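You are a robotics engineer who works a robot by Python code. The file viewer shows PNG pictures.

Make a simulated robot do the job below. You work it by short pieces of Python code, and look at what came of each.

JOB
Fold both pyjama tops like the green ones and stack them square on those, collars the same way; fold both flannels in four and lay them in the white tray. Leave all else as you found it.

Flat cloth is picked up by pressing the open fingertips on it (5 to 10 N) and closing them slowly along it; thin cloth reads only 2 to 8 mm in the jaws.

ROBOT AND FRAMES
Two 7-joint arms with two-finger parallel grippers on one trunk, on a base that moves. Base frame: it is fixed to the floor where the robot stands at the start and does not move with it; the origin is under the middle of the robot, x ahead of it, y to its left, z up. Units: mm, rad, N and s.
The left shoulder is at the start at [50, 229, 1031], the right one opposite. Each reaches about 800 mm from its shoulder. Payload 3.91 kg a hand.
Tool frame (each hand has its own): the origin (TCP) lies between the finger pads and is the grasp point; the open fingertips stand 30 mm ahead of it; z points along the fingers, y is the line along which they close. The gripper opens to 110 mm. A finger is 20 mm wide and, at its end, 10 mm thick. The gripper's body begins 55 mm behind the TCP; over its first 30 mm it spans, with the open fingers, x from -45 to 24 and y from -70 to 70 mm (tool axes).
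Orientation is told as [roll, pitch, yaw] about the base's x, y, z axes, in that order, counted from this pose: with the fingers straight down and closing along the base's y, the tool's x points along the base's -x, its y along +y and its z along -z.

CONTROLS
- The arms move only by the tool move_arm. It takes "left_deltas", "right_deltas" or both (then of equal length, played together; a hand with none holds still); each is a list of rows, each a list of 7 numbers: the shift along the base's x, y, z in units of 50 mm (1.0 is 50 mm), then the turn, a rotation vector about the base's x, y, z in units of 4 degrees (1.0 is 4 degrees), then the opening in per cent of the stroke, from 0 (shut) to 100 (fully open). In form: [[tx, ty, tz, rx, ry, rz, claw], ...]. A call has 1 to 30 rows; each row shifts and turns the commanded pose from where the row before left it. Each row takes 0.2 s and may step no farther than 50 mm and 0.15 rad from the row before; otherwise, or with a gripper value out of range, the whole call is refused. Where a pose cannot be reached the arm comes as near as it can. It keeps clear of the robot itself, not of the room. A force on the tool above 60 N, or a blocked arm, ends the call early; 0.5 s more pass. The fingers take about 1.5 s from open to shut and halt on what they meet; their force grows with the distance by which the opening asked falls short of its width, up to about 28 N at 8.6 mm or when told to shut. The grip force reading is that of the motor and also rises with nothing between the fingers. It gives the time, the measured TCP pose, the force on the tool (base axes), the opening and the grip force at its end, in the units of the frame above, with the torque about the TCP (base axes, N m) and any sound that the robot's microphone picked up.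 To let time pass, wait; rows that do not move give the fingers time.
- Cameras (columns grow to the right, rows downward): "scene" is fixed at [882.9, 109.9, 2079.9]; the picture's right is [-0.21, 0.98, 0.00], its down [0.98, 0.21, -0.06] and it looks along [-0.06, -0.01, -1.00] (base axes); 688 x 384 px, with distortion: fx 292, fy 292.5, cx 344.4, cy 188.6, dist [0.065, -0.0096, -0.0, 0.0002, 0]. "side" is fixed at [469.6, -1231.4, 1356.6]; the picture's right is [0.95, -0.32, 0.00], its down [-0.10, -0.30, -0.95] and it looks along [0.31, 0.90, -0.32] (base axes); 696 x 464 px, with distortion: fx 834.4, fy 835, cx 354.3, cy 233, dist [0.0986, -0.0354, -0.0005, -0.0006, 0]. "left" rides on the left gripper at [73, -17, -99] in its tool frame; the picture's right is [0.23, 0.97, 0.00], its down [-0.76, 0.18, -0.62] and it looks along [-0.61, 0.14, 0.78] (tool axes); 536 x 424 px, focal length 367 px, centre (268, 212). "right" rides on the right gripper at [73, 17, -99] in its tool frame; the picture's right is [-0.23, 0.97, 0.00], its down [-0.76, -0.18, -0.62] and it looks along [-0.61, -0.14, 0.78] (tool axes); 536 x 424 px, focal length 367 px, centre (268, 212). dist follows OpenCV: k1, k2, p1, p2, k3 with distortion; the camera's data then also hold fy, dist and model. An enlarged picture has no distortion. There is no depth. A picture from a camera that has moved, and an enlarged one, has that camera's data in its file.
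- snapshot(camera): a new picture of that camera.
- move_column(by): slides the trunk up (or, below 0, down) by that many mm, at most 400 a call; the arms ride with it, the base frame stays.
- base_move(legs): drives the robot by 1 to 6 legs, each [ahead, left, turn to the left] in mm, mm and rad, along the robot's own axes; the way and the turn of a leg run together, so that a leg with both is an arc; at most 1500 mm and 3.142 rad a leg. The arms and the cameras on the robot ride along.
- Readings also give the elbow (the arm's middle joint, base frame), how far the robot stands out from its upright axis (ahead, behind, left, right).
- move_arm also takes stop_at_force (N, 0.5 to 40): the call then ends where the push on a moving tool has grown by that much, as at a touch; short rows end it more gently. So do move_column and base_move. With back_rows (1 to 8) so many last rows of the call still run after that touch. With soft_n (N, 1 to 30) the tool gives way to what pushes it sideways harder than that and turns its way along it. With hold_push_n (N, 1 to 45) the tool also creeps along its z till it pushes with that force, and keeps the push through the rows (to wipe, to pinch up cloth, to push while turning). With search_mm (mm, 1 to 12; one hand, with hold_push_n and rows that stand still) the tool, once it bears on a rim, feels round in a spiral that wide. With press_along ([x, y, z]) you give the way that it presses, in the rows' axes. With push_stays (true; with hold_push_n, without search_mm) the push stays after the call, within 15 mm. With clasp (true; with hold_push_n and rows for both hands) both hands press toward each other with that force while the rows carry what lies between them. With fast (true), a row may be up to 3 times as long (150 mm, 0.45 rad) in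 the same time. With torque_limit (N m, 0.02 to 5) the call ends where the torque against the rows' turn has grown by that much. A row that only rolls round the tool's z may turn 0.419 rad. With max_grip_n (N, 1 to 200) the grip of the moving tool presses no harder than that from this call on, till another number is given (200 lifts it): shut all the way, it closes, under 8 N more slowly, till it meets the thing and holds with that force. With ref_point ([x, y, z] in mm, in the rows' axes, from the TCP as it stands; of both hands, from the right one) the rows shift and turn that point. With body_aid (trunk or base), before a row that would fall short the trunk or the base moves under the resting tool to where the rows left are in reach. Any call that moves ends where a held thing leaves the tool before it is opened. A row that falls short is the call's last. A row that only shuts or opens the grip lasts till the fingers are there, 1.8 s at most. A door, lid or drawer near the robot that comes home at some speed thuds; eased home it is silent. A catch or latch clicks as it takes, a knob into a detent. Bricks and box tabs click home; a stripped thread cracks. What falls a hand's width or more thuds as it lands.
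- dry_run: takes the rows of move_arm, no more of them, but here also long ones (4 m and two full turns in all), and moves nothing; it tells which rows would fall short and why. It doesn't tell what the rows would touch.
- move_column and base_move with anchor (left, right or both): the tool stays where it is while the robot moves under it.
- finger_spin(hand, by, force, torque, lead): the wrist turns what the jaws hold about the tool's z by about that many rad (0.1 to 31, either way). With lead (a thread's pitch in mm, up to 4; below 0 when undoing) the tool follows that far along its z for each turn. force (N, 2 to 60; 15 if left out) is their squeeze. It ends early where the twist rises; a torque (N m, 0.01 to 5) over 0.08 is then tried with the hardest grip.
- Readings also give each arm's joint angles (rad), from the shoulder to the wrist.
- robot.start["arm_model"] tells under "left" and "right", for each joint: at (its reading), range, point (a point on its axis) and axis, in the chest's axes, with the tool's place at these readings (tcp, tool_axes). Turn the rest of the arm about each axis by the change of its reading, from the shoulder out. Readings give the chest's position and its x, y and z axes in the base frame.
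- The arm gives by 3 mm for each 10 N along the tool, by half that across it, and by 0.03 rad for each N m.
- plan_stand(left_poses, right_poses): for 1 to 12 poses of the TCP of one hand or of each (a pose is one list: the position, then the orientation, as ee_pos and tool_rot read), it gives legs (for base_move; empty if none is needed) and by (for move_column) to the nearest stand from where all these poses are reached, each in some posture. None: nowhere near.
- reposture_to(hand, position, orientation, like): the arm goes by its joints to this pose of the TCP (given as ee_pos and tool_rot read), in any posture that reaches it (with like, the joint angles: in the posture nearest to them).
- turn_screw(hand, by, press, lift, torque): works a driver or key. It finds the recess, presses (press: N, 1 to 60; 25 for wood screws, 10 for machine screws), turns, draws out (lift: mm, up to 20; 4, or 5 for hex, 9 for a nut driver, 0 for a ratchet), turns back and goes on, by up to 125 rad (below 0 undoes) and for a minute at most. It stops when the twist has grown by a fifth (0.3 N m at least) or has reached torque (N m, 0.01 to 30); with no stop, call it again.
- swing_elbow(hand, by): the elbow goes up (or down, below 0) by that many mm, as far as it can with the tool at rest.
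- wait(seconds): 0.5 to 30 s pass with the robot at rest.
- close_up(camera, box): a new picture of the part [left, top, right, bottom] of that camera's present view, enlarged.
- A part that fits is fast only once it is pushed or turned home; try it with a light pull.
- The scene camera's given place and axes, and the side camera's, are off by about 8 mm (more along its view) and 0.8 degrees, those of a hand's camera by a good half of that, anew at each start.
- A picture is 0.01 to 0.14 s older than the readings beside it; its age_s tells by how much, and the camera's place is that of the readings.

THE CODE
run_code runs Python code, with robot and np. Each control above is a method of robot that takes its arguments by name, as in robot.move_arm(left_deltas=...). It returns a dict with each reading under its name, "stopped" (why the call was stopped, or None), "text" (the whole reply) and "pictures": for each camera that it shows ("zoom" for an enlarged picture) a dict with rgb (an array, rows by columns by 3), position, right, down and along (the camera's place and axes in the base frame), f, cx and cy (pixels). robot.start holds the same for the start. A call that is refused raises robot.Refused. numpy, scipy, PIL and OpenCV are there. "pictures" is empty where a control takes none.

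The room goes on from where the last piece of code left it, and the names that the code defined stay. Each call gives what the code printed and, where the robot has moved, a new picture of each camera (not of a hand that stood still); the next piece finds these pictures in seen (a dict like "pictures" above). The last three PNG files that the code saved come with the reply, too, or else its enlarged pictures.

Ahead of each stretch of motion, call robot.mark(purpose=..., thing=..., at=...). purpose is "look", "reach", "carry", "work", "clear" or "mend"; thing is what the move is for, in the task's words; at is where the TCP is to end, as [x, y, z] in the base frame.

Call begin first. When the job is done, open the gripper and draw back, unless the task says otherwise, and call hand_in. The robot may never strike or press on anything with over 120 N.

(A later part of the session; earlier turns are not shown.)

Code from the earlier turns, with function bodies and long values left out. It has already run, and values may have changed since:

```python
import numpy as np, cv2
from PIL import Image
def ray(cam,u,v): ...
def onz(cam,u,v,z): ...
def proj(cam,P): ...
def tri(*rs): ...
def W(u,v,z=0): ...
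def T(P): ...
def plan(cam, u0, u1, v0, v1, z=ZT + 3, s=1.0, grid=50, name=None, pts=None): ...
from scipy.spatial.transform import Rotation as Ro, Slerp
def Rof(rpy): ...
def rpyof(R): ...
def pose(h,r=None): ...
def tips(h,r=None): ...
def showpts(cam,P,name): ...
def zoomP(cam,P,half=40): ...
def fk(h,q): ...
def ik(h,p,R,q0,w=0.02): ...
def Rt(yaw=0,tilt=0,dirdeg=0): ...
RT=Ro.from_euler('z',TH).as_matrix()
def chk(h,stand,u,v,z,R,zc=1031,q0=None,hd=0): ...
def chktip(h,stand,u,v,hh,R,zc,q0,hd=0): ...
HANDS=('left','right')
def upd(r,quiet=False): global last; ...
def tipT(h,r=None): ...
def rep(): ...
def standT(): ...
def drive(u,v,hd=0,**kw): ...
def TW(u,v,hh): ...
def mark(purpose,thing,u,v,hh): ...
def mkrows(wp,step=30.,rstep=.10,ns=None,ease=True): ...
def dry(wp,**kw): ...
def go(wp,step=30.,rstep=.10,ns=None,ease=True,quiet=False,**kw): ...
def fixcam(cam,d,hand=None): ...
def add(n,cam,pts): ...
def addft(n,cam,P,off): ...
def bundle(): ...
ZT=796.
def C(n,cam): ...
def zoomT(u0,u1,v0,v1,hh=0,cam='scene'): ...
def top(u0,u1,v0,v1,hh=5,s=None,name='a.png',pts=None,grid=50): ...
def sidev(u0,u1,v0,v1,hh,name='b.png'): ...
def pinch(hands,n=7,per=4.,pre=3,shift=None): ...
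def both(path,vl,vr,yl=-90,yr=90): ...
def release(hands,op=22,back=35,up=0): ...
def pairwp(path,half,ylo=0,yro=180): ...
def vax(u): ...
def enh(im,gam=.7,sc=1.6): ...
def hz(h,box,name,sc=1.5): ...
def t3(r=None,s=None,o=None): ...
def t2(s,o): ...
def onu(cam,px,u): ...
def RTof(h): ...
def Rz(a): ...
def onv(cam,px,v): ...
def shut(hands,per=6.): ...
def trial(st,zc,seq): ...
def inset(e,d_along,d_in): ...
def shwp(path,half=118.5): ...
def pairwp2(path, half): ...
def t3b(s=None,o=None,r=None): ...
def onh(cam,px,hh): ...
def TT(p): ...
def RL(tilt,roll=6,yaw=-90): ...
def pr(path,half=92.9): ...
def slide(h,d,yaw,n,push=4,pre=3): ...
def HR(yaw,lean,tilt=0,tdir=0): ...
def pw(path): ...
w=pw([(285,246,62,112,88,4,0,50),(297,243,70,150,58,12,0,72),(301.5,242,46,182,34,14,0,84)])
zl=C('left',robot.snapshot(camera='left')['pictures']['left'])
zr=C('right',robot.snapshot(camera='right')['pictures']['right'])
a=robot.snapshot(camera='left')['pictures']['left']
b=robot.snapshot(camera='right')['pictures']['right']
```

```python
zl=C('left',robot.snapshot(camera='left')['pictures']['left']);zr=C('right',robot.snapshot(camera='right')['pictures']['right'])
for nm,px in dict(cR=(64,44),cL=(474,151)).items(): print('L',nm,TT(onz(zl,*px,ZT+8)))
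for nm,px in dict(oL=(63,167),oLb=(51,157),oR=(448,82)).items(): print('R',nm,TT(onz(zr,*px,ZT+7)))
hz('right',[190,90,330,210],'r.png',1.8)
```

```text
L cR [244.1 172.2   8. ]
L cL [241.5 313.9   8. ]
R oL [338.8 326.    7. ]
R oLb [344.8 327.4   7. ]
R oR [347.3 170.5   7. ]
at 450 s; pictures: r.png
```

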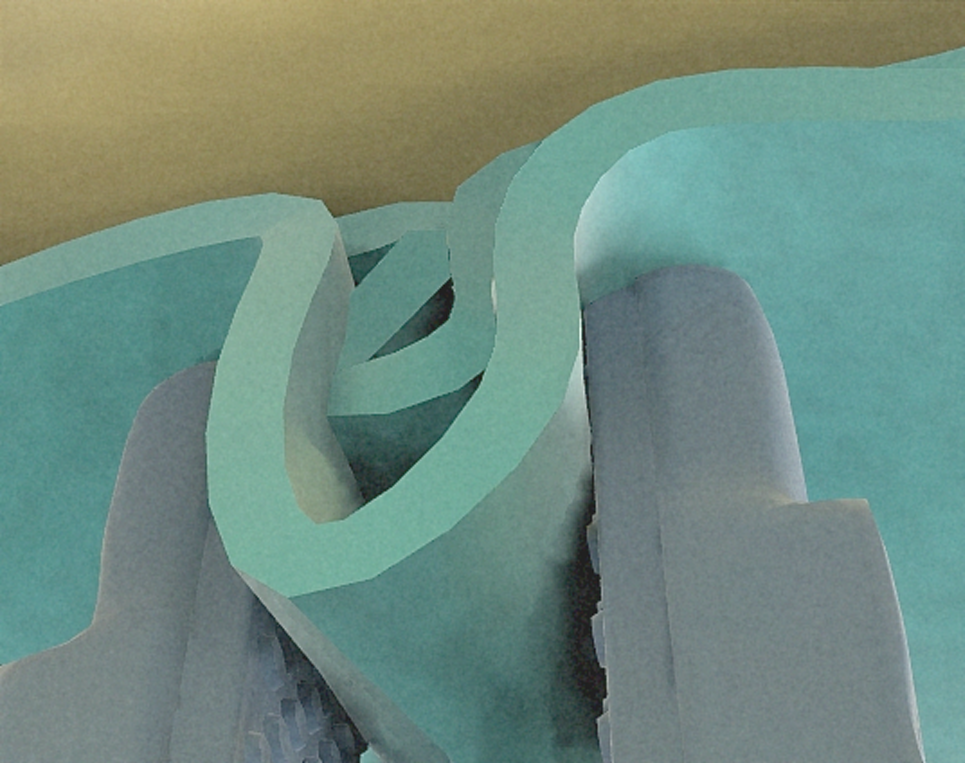

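```python
def grab():
    global G0
    t={h:np.array(tipT(h)) for h in HANDS};c=(t['left']+t['right'])/2
    d=t['left']-t['right'];phi=np.degrees(np.arctan2(d[1],d[0]))
    Q=Ro.from_euler('z',90-phi,degrees=True).as_matrix()
    G0={h:(Q@(t[h]-c),Q@(RT.T@pose(h)[1])) for h in HANDS};print(c,phi)
def rigid(path):
    wp={h:[] for h in HANDS}
    for (u,v,hh,yaw,tilt) in path:
        Q=Ro.from_euler('z',yaw,degrees=True).as_matrix()@Ro.from_euler('y',-tilt,degrees=True).as_matrix()
        for h in HANDS:
            p=np.array([u,v,hh])+Q@G0[h][0];wp[h].append((*p,Q@G0[h][1],None))
    return wp
grab();print({h:(np.round(G0[h][0],1),np.round(G0[h][1][:,2],2)) for h in HANDS})
w=rigid([(300,242,50,91,0),(304,245,100,84,0),(345,275,140,45,4),(410,300,152,0,12)])
t=dry(w,step=26,rstep=.11)
if 'every row is in reach' in t:
    mark('carry','teal flannel',410,330,152)
    go(w,step=26,rstep=.11)
    sidev(310,520,240,360,100,'b.png')
    a=robot.snapshot(camera='left')['pictures']['left'];b=robot.snapshot(camera='right')['pictures']['right']
    Image.fromarray(np.hstack([enh(a['rgb'],sc=1.5),enh(b['rgb'],sc=1.5)])).save('h.png')
```

```text
[299.91 242.08   9.78] -178.99065722262776
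{'left': (array([-0. , 29.9,  0.8]), array([ 0.  , -0.22, -0.98])), 'right': (array([ -0. , -29.9,  -0.8]), array([-0.01,  0.21, -0.98]))}
18 rows: every row is in reach
t 454.3 stopped: None | base [-155.35  303.19    0.26]
  left tip [409.7 329.7 148.4] z [ 0.21 -0.21 -0.96] y [0.98 0.03 0.21] w 9.7 g 27.2 F [0.7 0.8 0.5] q [ 1.39  0.33 -1.25  1.38  1.29 -1.49 -0.57]
  right tip [409.8 269.9 147.3] z [ 0.2   0.21 -0.96] y [-0.98 -0.03 -0.21] w 10.3 g 26.2 F [ 0.1  0.  -0.6] q [ 1.6   0.37 -1.58  1.38  1.54 -1.29 -0.61]
  > left joints allow a turn about the tool's z of: [2.443, -4.014]
  > right joints allow a turn about the tool's z of: [2.793, -2.269]
at 455 s; pictures: scene, right, left, side, b.png, h.png
```

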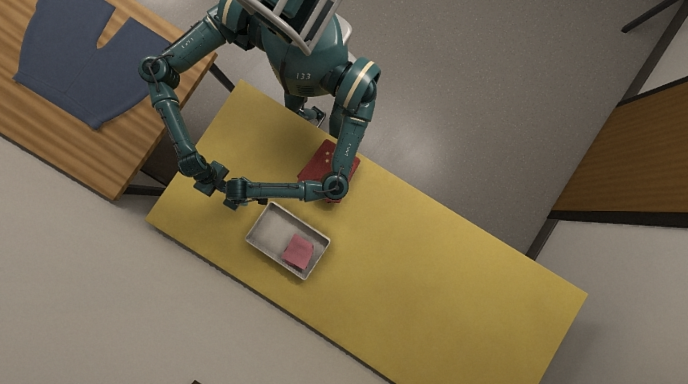

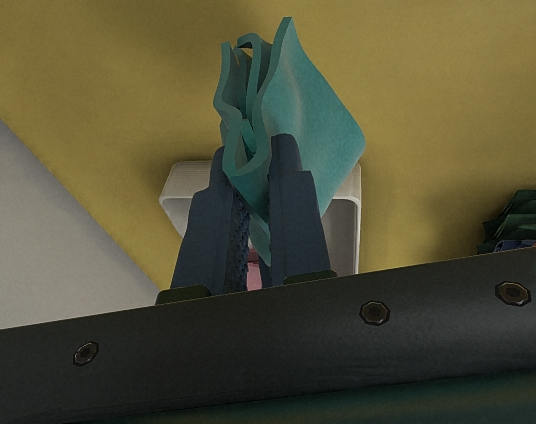

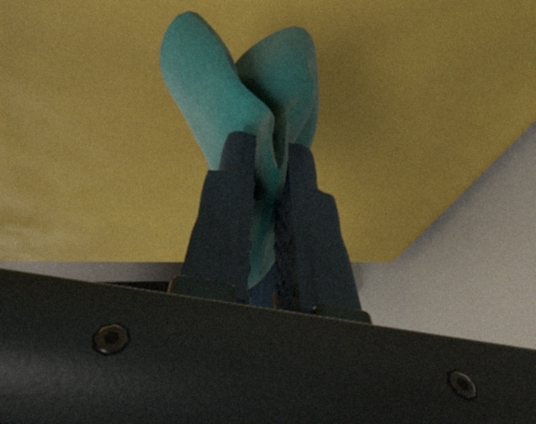

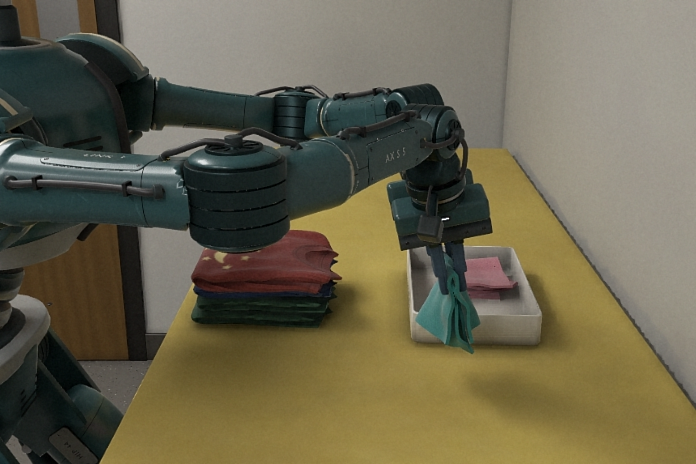

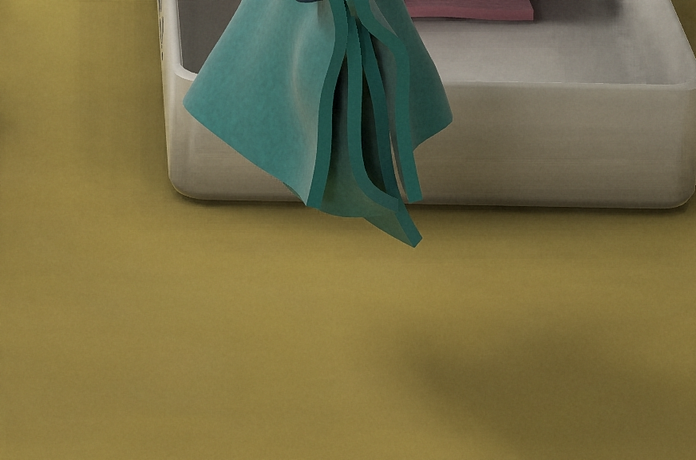

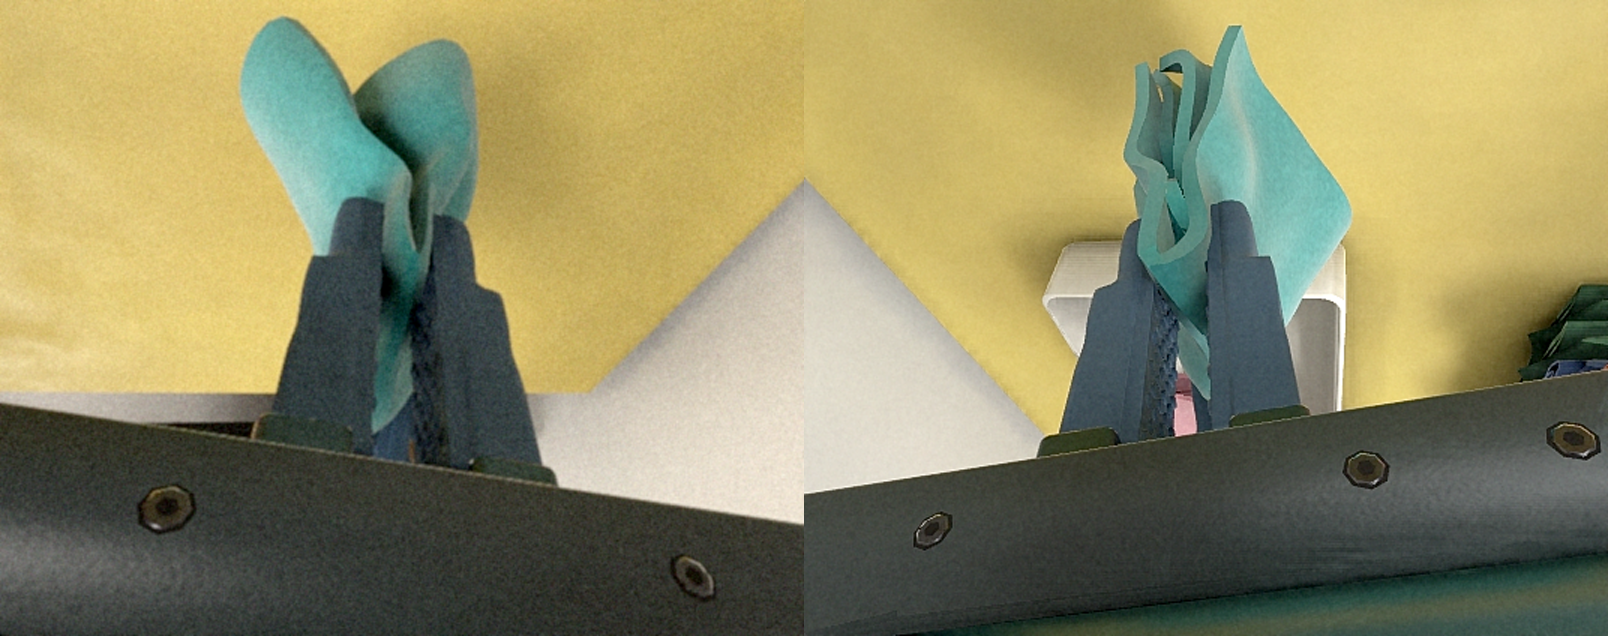

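```python
zs=sidev(310,520,240,360,100,'b.png')
zl=C('left',robot.snapshot(camera='left')['pictures']['left']);zr=C('right',robot.snapshot(camera='right')['pictures']['right'])
for nm,a,z,b in [('leadFold',(184,103),zl,(185,14)),('trFold',(452,120),zl,(300,28)),('leadOpen',(312,207),zr,(288,17)),('inner',(417,245),zr,(238,42)),('trOpen',(414,201),zr,(226,43))]:
    p,e=tri(ray(zs,*a),ray(z,*b));print(nm,TT(p),np.round(e,1))
# reach test: same moves relative to the body, i.e. v reduced by the base shift
for sh in (190,):
    w=rigid([(500,488-sh,156,0,26),(585,488-sh,154,0,38),(596,488-sh,118,0,40),(570,488-sh,104,0,42),(530,488-sh,98,0,42),(500,488-sh,62,0,37),(455,488-sh,25,0,28)])
    t=dry(w,step=30)
```

```text
leadFold [375.2 346.1  70.7] [5. 5.]
trFold [450.2 344.8  62.1] [11.2 11.2]
leadOpen [404.1 246.6  81.1] [0.3 0.3]
inner [439.5 267.8  57.5] [1. 1.]
trOpen [437.5 256.9  78.8] [0.3 0.3]
14 rows: every row is in reach
at 458 s; pictures: scene, side, b.png
```

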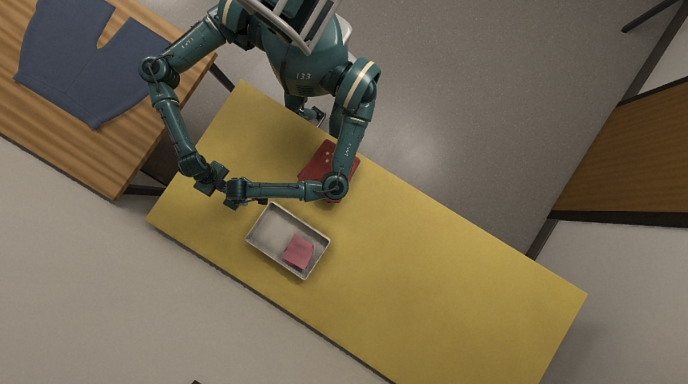

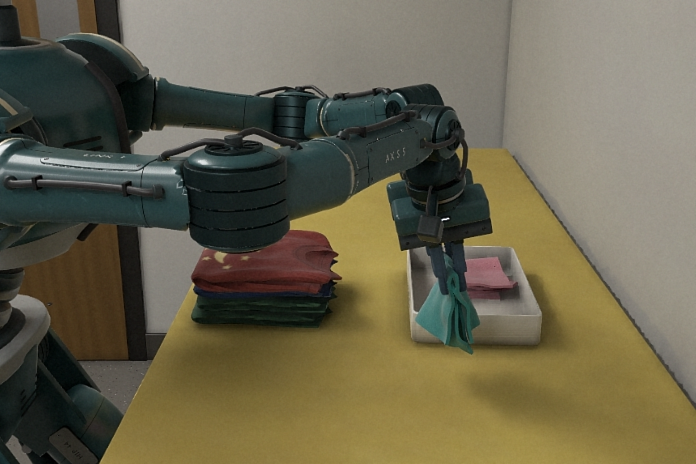

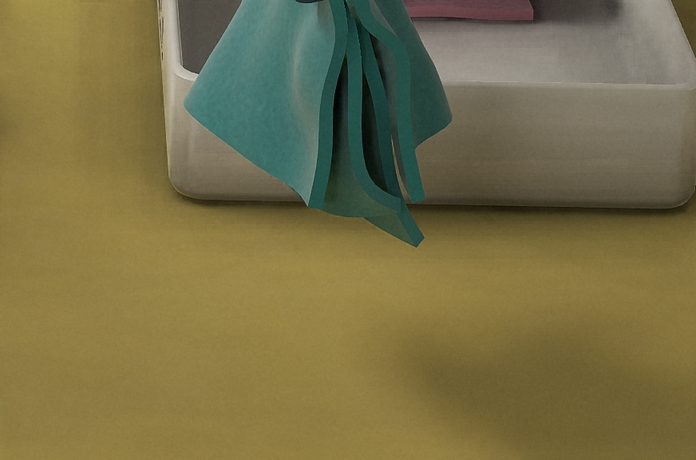

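```python
mark('carry','teal flannel',538,517,100)
drive(-156,491)
w=rigid([(500,488,158,0,26),(580,488,156,0,38),(592,488,124,0,40),(572,488,107,0,42),(536,488,100,0,42)])
t=dry(w,step=28)
if 'every row is in reach' in t:
    go(w,step=28)
    sidev(400,640,430,550,70,'b.png')
    a=robot.snapshot(camera='left')['pictures']['left'];b=robot.snapshot(camera='right')['pictures']['right']
    Image.fromarray(np.hstack([enh(a['rgb'],sc=1.5),enh(b['rgb'],sc=1.5)])).save('h.png')
    top(340,640,370,740,50,name='a.png',grid=25)
```

```text
t 460.2 stopped: None | base [-159.14  485.71    0.43]
  left tip [408.9 516.5 148.3] z [ 0.21 -0.21 -0.96] y [0.98 0.03 0.2 ] w 9.7 g 28.1 F [0.4 1.  0.6] q [ 1.39  0.33 -1.25  1.38  1.29 -1.5  -0.57]
  right tip [409.9 457.2 147.1] z [ 0.19  0.21 -0.96] y [-0.98 -0.04 -0.21] w 10.3 g 26.7 F [-0.3  0.1 -0.9] q [ 1.6   0.37 -1.58  1.38  1.54 -1.29 -0.61]
11 rows: every row is in reach
t 463.2 stopped: None | base [-159.15  486.03    0.43]
  left tip [535.6 518.1 100. ] z [ 0.66 -0.22 -0.72] y [0.74 0.02 0.67] w 9.7 g 26.8 F [ 1.1 -0.3  0.3] q [ 1.28  0.28 -1.37  1.18  0.8  -0.95 -0.6 ]
  right tip [536.2 458.7  98.9] z [ 0.64  0.21 -0.74] y [-0.75 -0.03 -0.66] w 10.1 g 26.8 F [-0.1  2.4 -1.2] q [ 1.48  0.28 -1.71  1.17  1.02 -0.81 -0.52]
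  > left joints allow a turn about the tool's z of: [2.793, -4.363]
  > right joints allow a turn about the tool's z of: [4.363, -2.793]
at 463 s; pictures: scene, right, left, side, b.png, h.png, a.png
```

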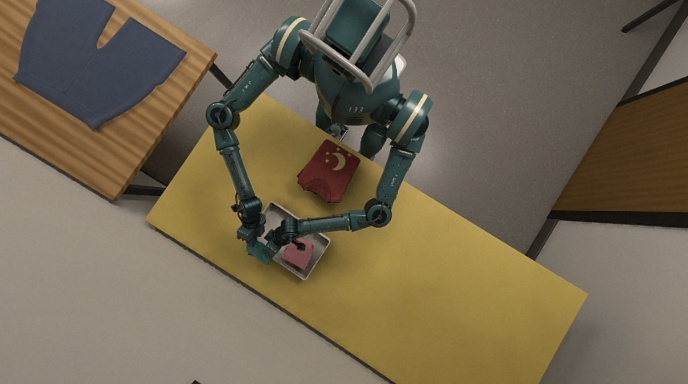

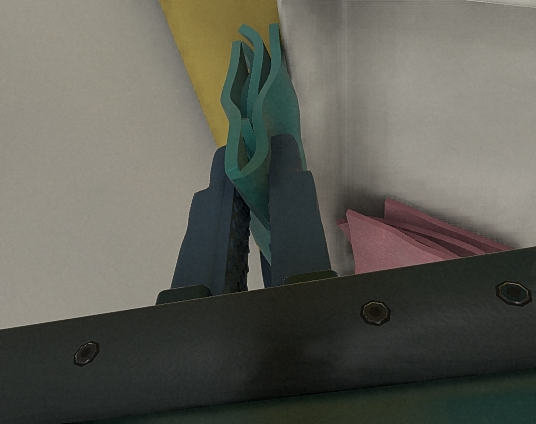

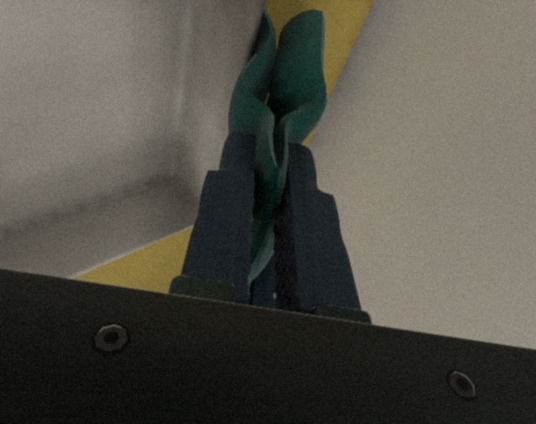

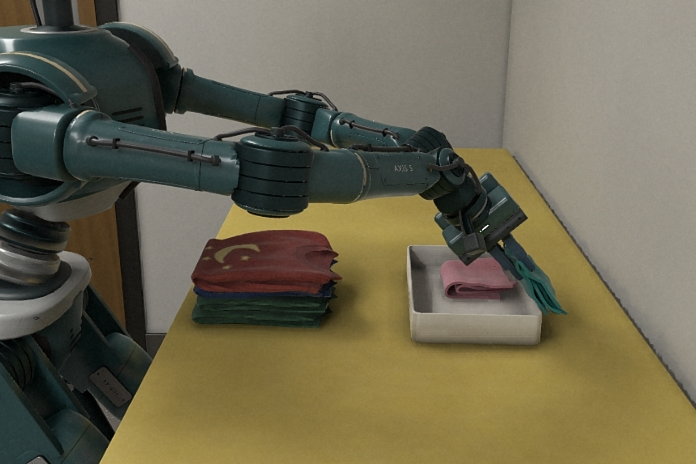

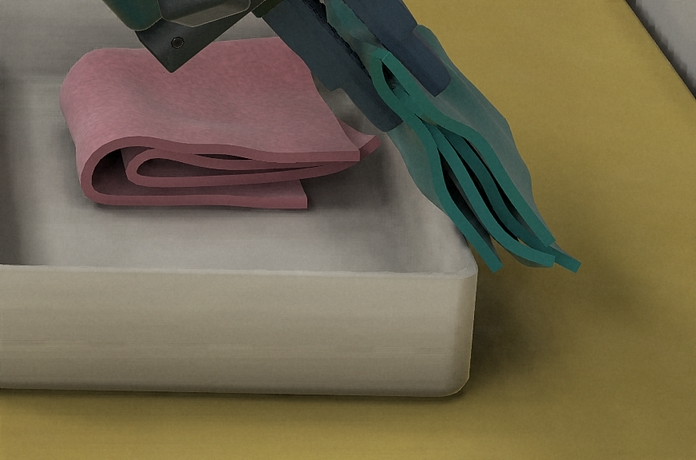

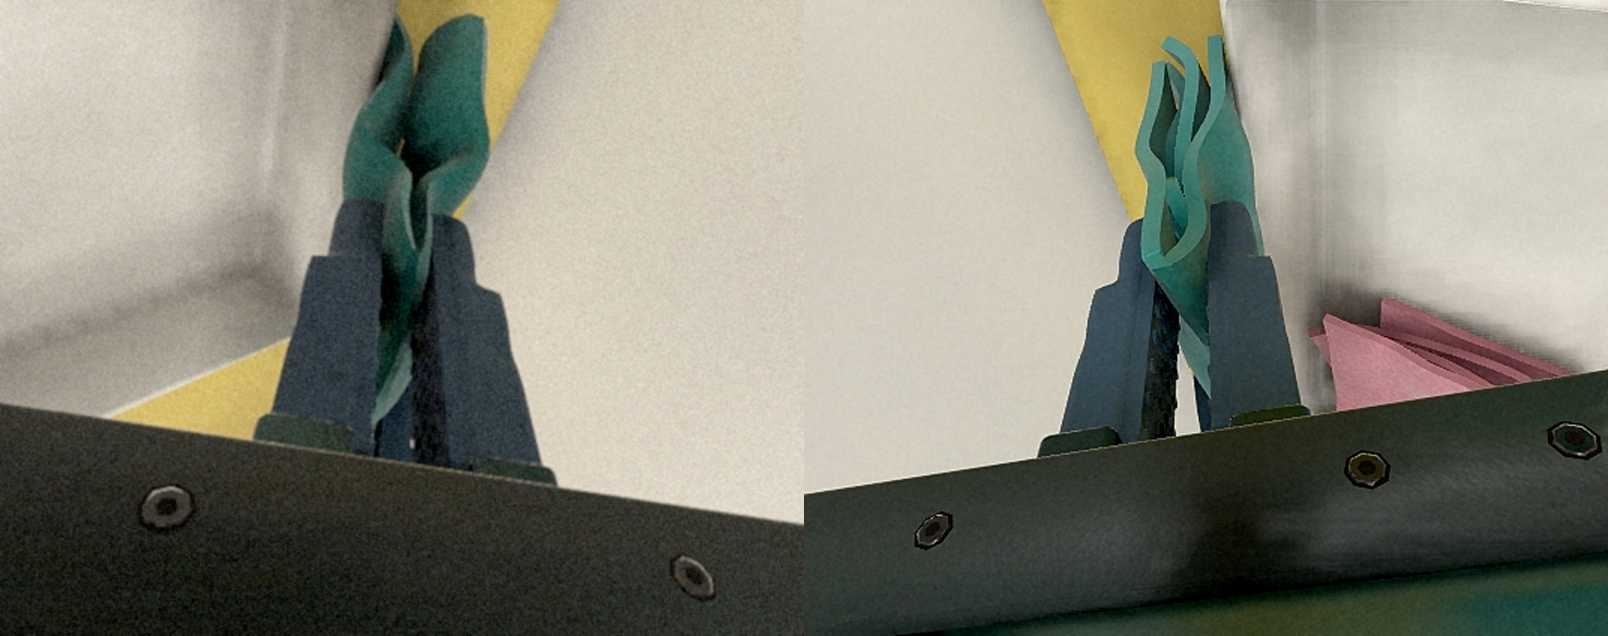

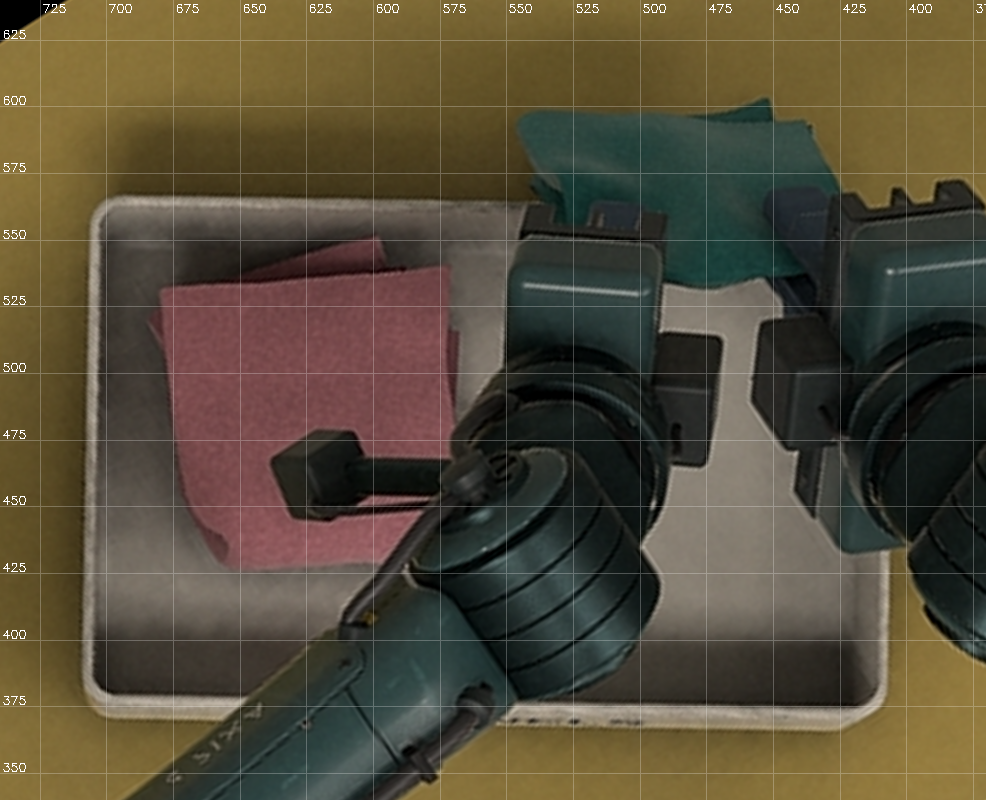

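```python
w=rigid([(516,488,85,0,41),(499,488,61,0,37),(477,488,39,0,33),(452,488,26,0,28)])
t=dry(w,step=17)
if 'every row is in reach' in t:
    mark('carry','teal flannel',452,518,26)
    go(w,step=17)
    sidev(370,590,430,550,30,'b.png')
    a=robot.snapshot(camera='left')['pictures']['left'];b=robot.snapshot(camera='right')['pictures']['right']
    Image.fromarray(np.hstack([enh(a['rgb'],sc=1.5),enh(b['rgb'],sc=1.5)])).save('h.png')
    top(340,640,370,740,20,name='a.png',grid=25)
```

```text
8 rows: every row is in reach
t 465.3 stopped: None | base [-159.06  486.06    0.43]
  left tip [452.1 518.4  29.5] z [ 0.47 -0.21 -0.86] y [0.88 0.02 0.47] w 9.7 g 27.6 F [1.6 0.  3.9] q [ 1.17  0.35 -1.38  1.36  0.89 -1.09 -0.54]
  right tip [453.2 458.1  27.9] z [ 0.47  0.21 -0.86] y [-0.87 -0.03 -0.48] w 10.3 g 26.7 F [1.  1.2 2.3] q [ 1.41  0.35 -1.75  1.36  1.08 -0.9  -0.43]
  > left joints allow a turn about the tool's z of: [2.793, -4.363]
  > right joints allow a turn about the tool's z of: [4.363, -2.618]
at 465 s; pictures: scene, right, left, side, b.png, h.png, a.png
```

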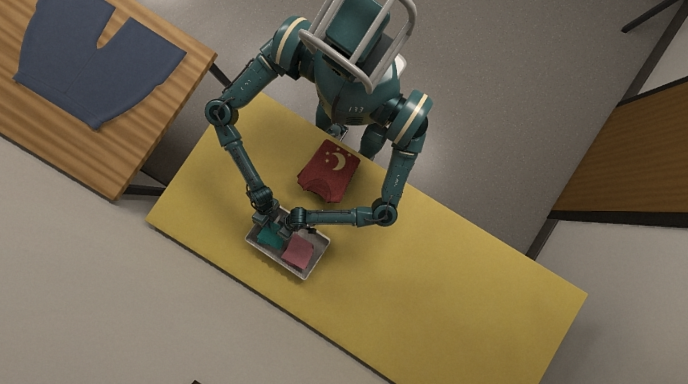

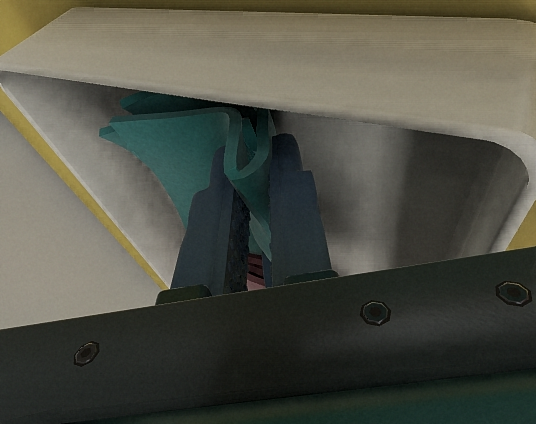

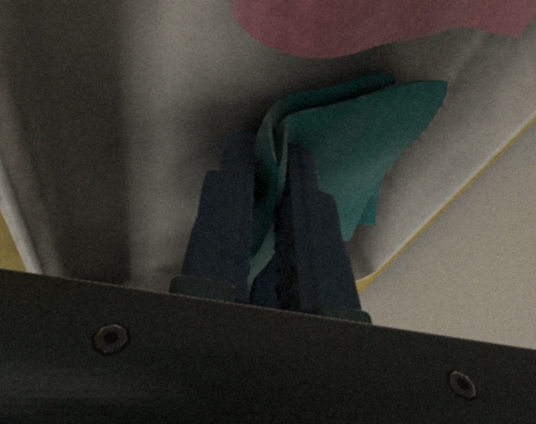

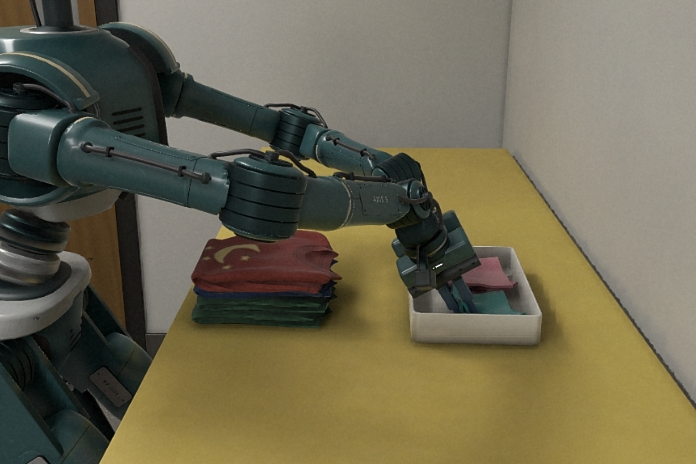

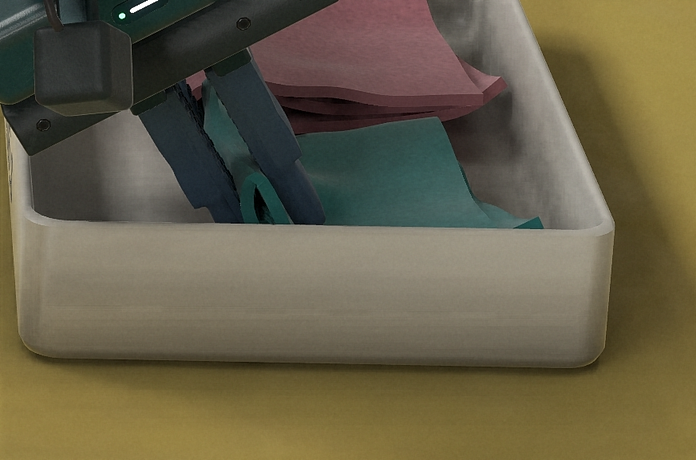

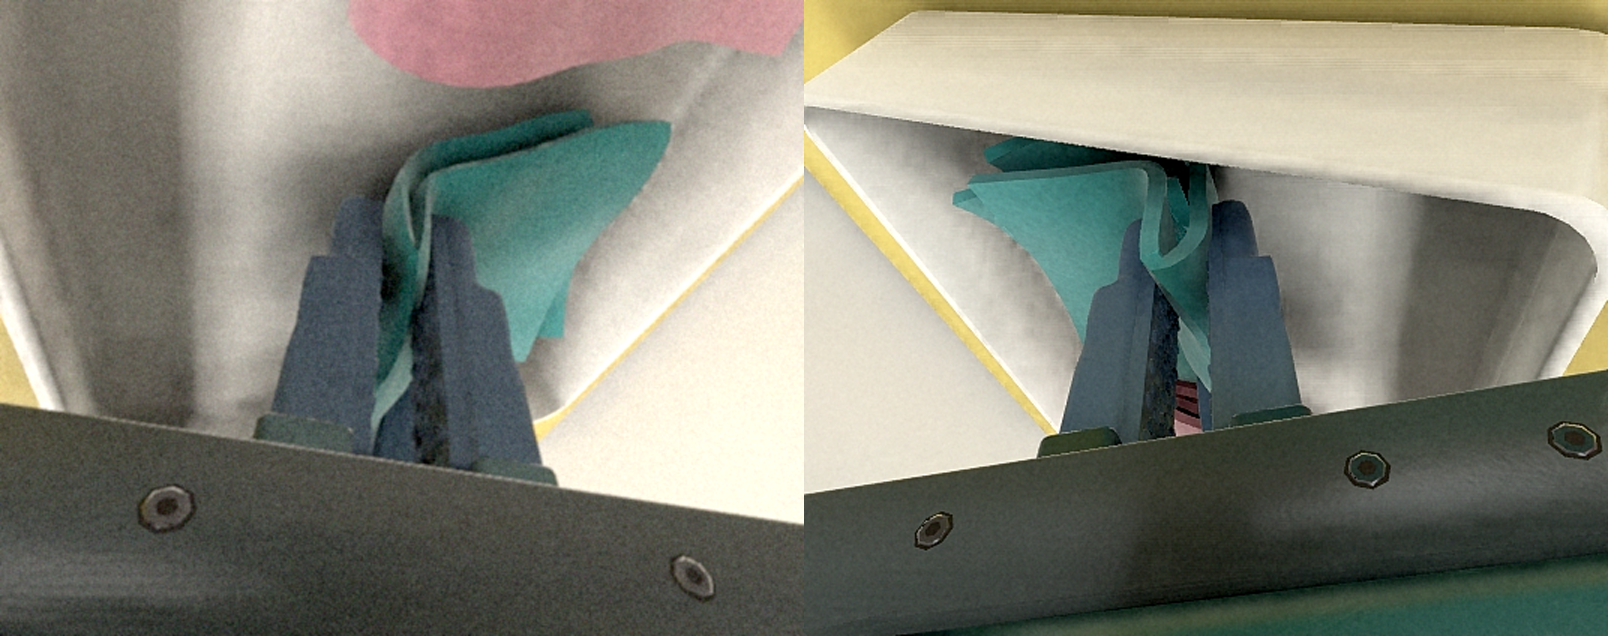

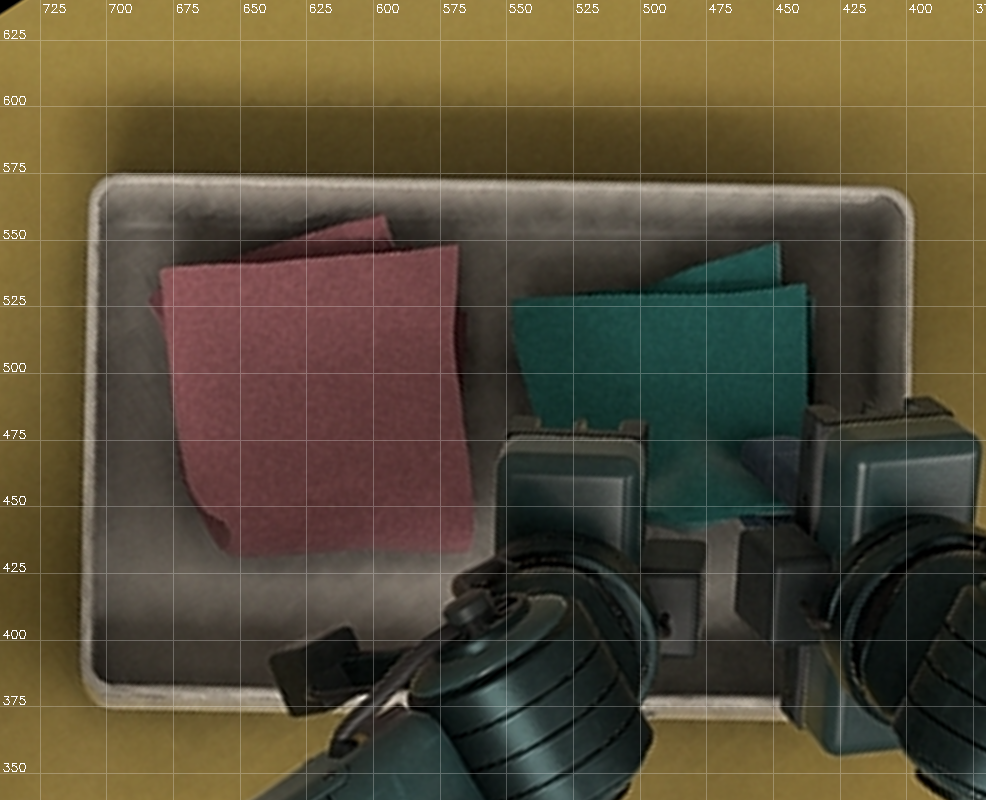

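```python
mark('clear','teal flannel',400,545,110)
wp=release(['left','right'],30,42)
wp['left'].append((405,545,112,HR(-90,8,20,0),30));wp['right'].append((405,425,112,HR(90,8,20,0),30))
go(wp,step=24)
sidev(370,590,430,620,30,'b.png')
a=robot.snapshot(camera='left')['pictures']['left'];b=robot.snapshot(camera='right')['pictures']['right']
Image.fromarray(np.hstack([enh(a['rgb'],sc=1.5),enh(b['rgb'],sc=1.5)])).save('h.png')
top(340,640,370,740,20,name='a.png',grid=25)
```

```text
t 468.2 stopped: None | base [-159.06  486.06    0.43]
  left tip [403.8 544.3 110.8] z [ 0.34 -0.14 -0.93] y [ 0.94 -0.    0.34] w 29.6 g 0.0 F [0.2 0.1 0.1] q [ 1.3   0.43 -1.31  1.57  1.09 -1.42 -0.51]
  right tip [404.5 424.8 111.7] z [ 0.34  0.13 -0.93] y [-0.94  0.   -0.35] w 30.2 g 0.0 F [ 0.2  1.1 -0.5] q [ 1.58  0.47 -1.68  1.58  1.3  -1.19 -0.41]
  > left joints allow a turn about the tool's z of: [2.618, -4.363]
  > right joints allow a turn about the tool's z of: [3.491, -2.618]
at 468 s; pictures: scene, right, left, side, b.png, h.png, a.png
```

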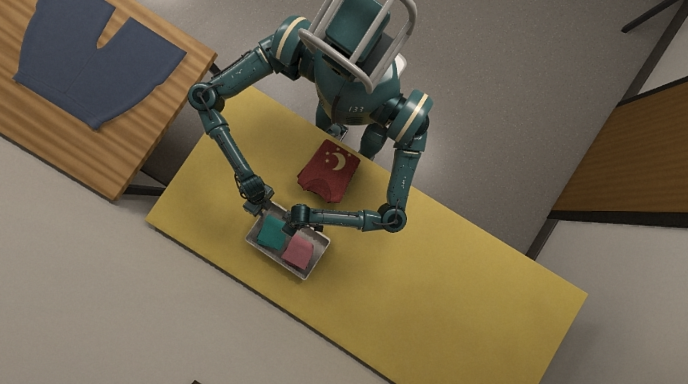

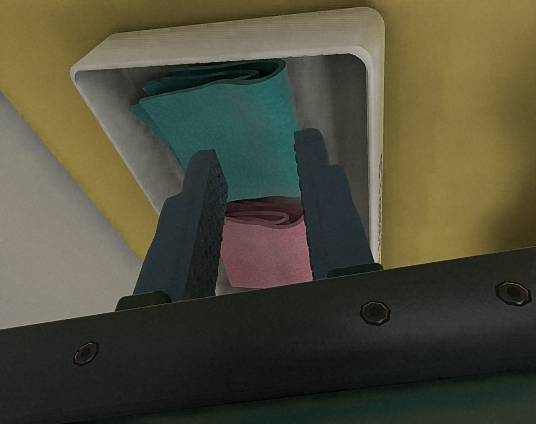

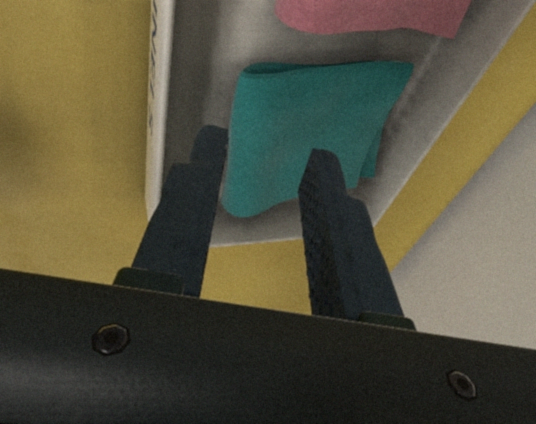

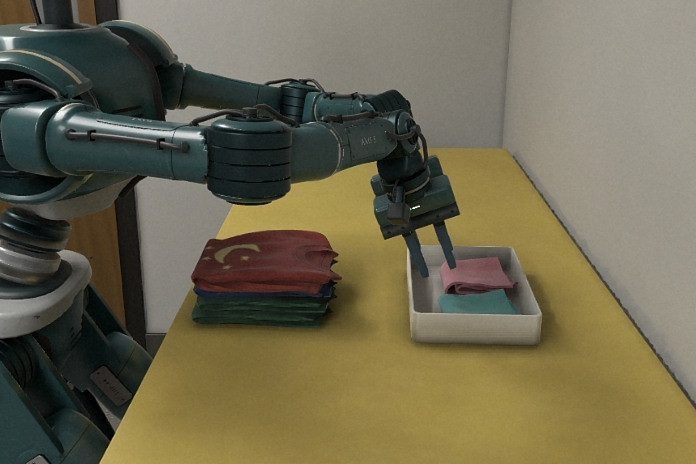

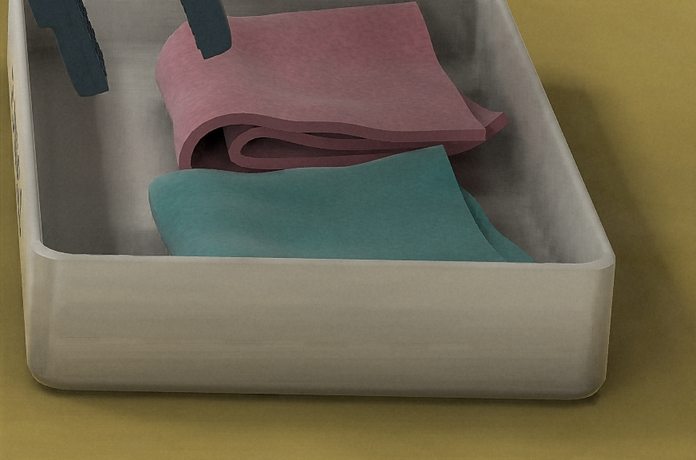

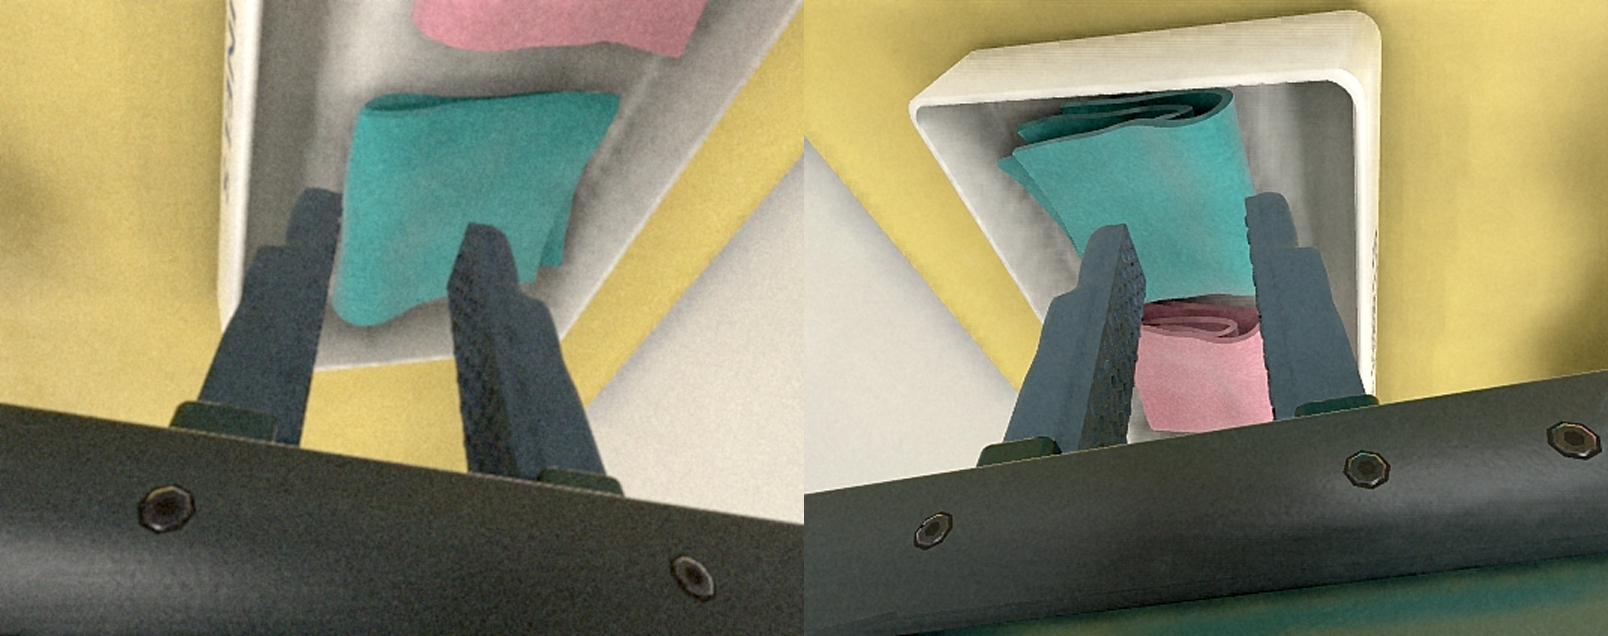

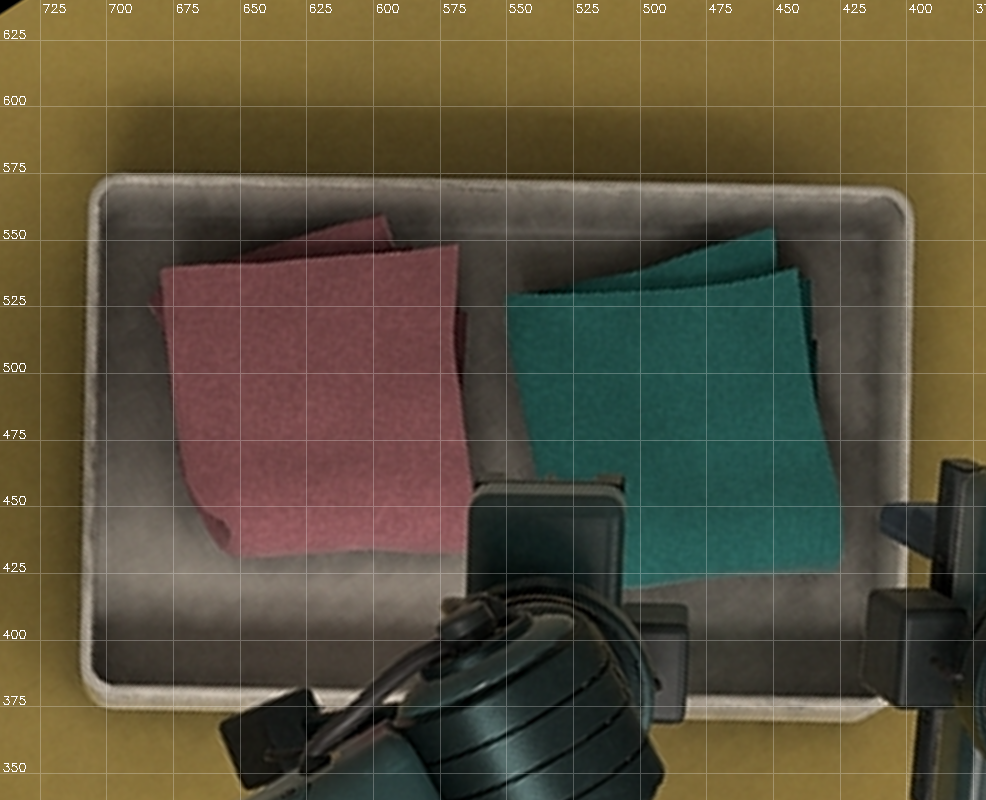

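```python
wp={'left':[(370,640,175,HR(-90,3,10,0),60),(300,780,200,Rt(-90,0),90)],'right':[(370,335,175,HR(90,3,10,0),60),(300,200,200,Rt(90,0),90)]}
t=dry(wp,step=40)
if 'every row is in reach' in t:
    mark('clear','flannels and pyjama tops',300,780,200)
    go(wp,step=40)
top(340,640,370,740,25,name='a.png',grid=25)
top(-10,310,400,710,85,name='c.png',grid=25)
sidev(10,590,430,680,40,'b.png')
```

```text
8 rows: every row is in reach
t 470.3 stopped: None | base [-159.06  486.06    0.43]
  left tip [300.3 780.4 200. ] z [ 0.  0. -1.] y [1. 0. 0.] w 89.7 g 0.0 F [0.2 0.2 0.2] q [ 1.5   0.98 -1.22  1.76  1.58 -1.86 -0.8 ]
  right tip [299.4 200.1 200.5] z [ 0.  0. -1.] y [-1. -0. -0.] w 89.9 g 0.1 F [0.1 0.4 0. ] q [ 1.8   1.02 -1.61  1.77  1.72 -1.69 -0.8 ]
  > left joints allow a turn about the tool's z of: [2.094, -3.665]
  > right joints allow a turn about the tool's z of: [3.84, -2.094]
at 470 s; pictures: scene, right, left, side, a.png, c.png, b.png
```

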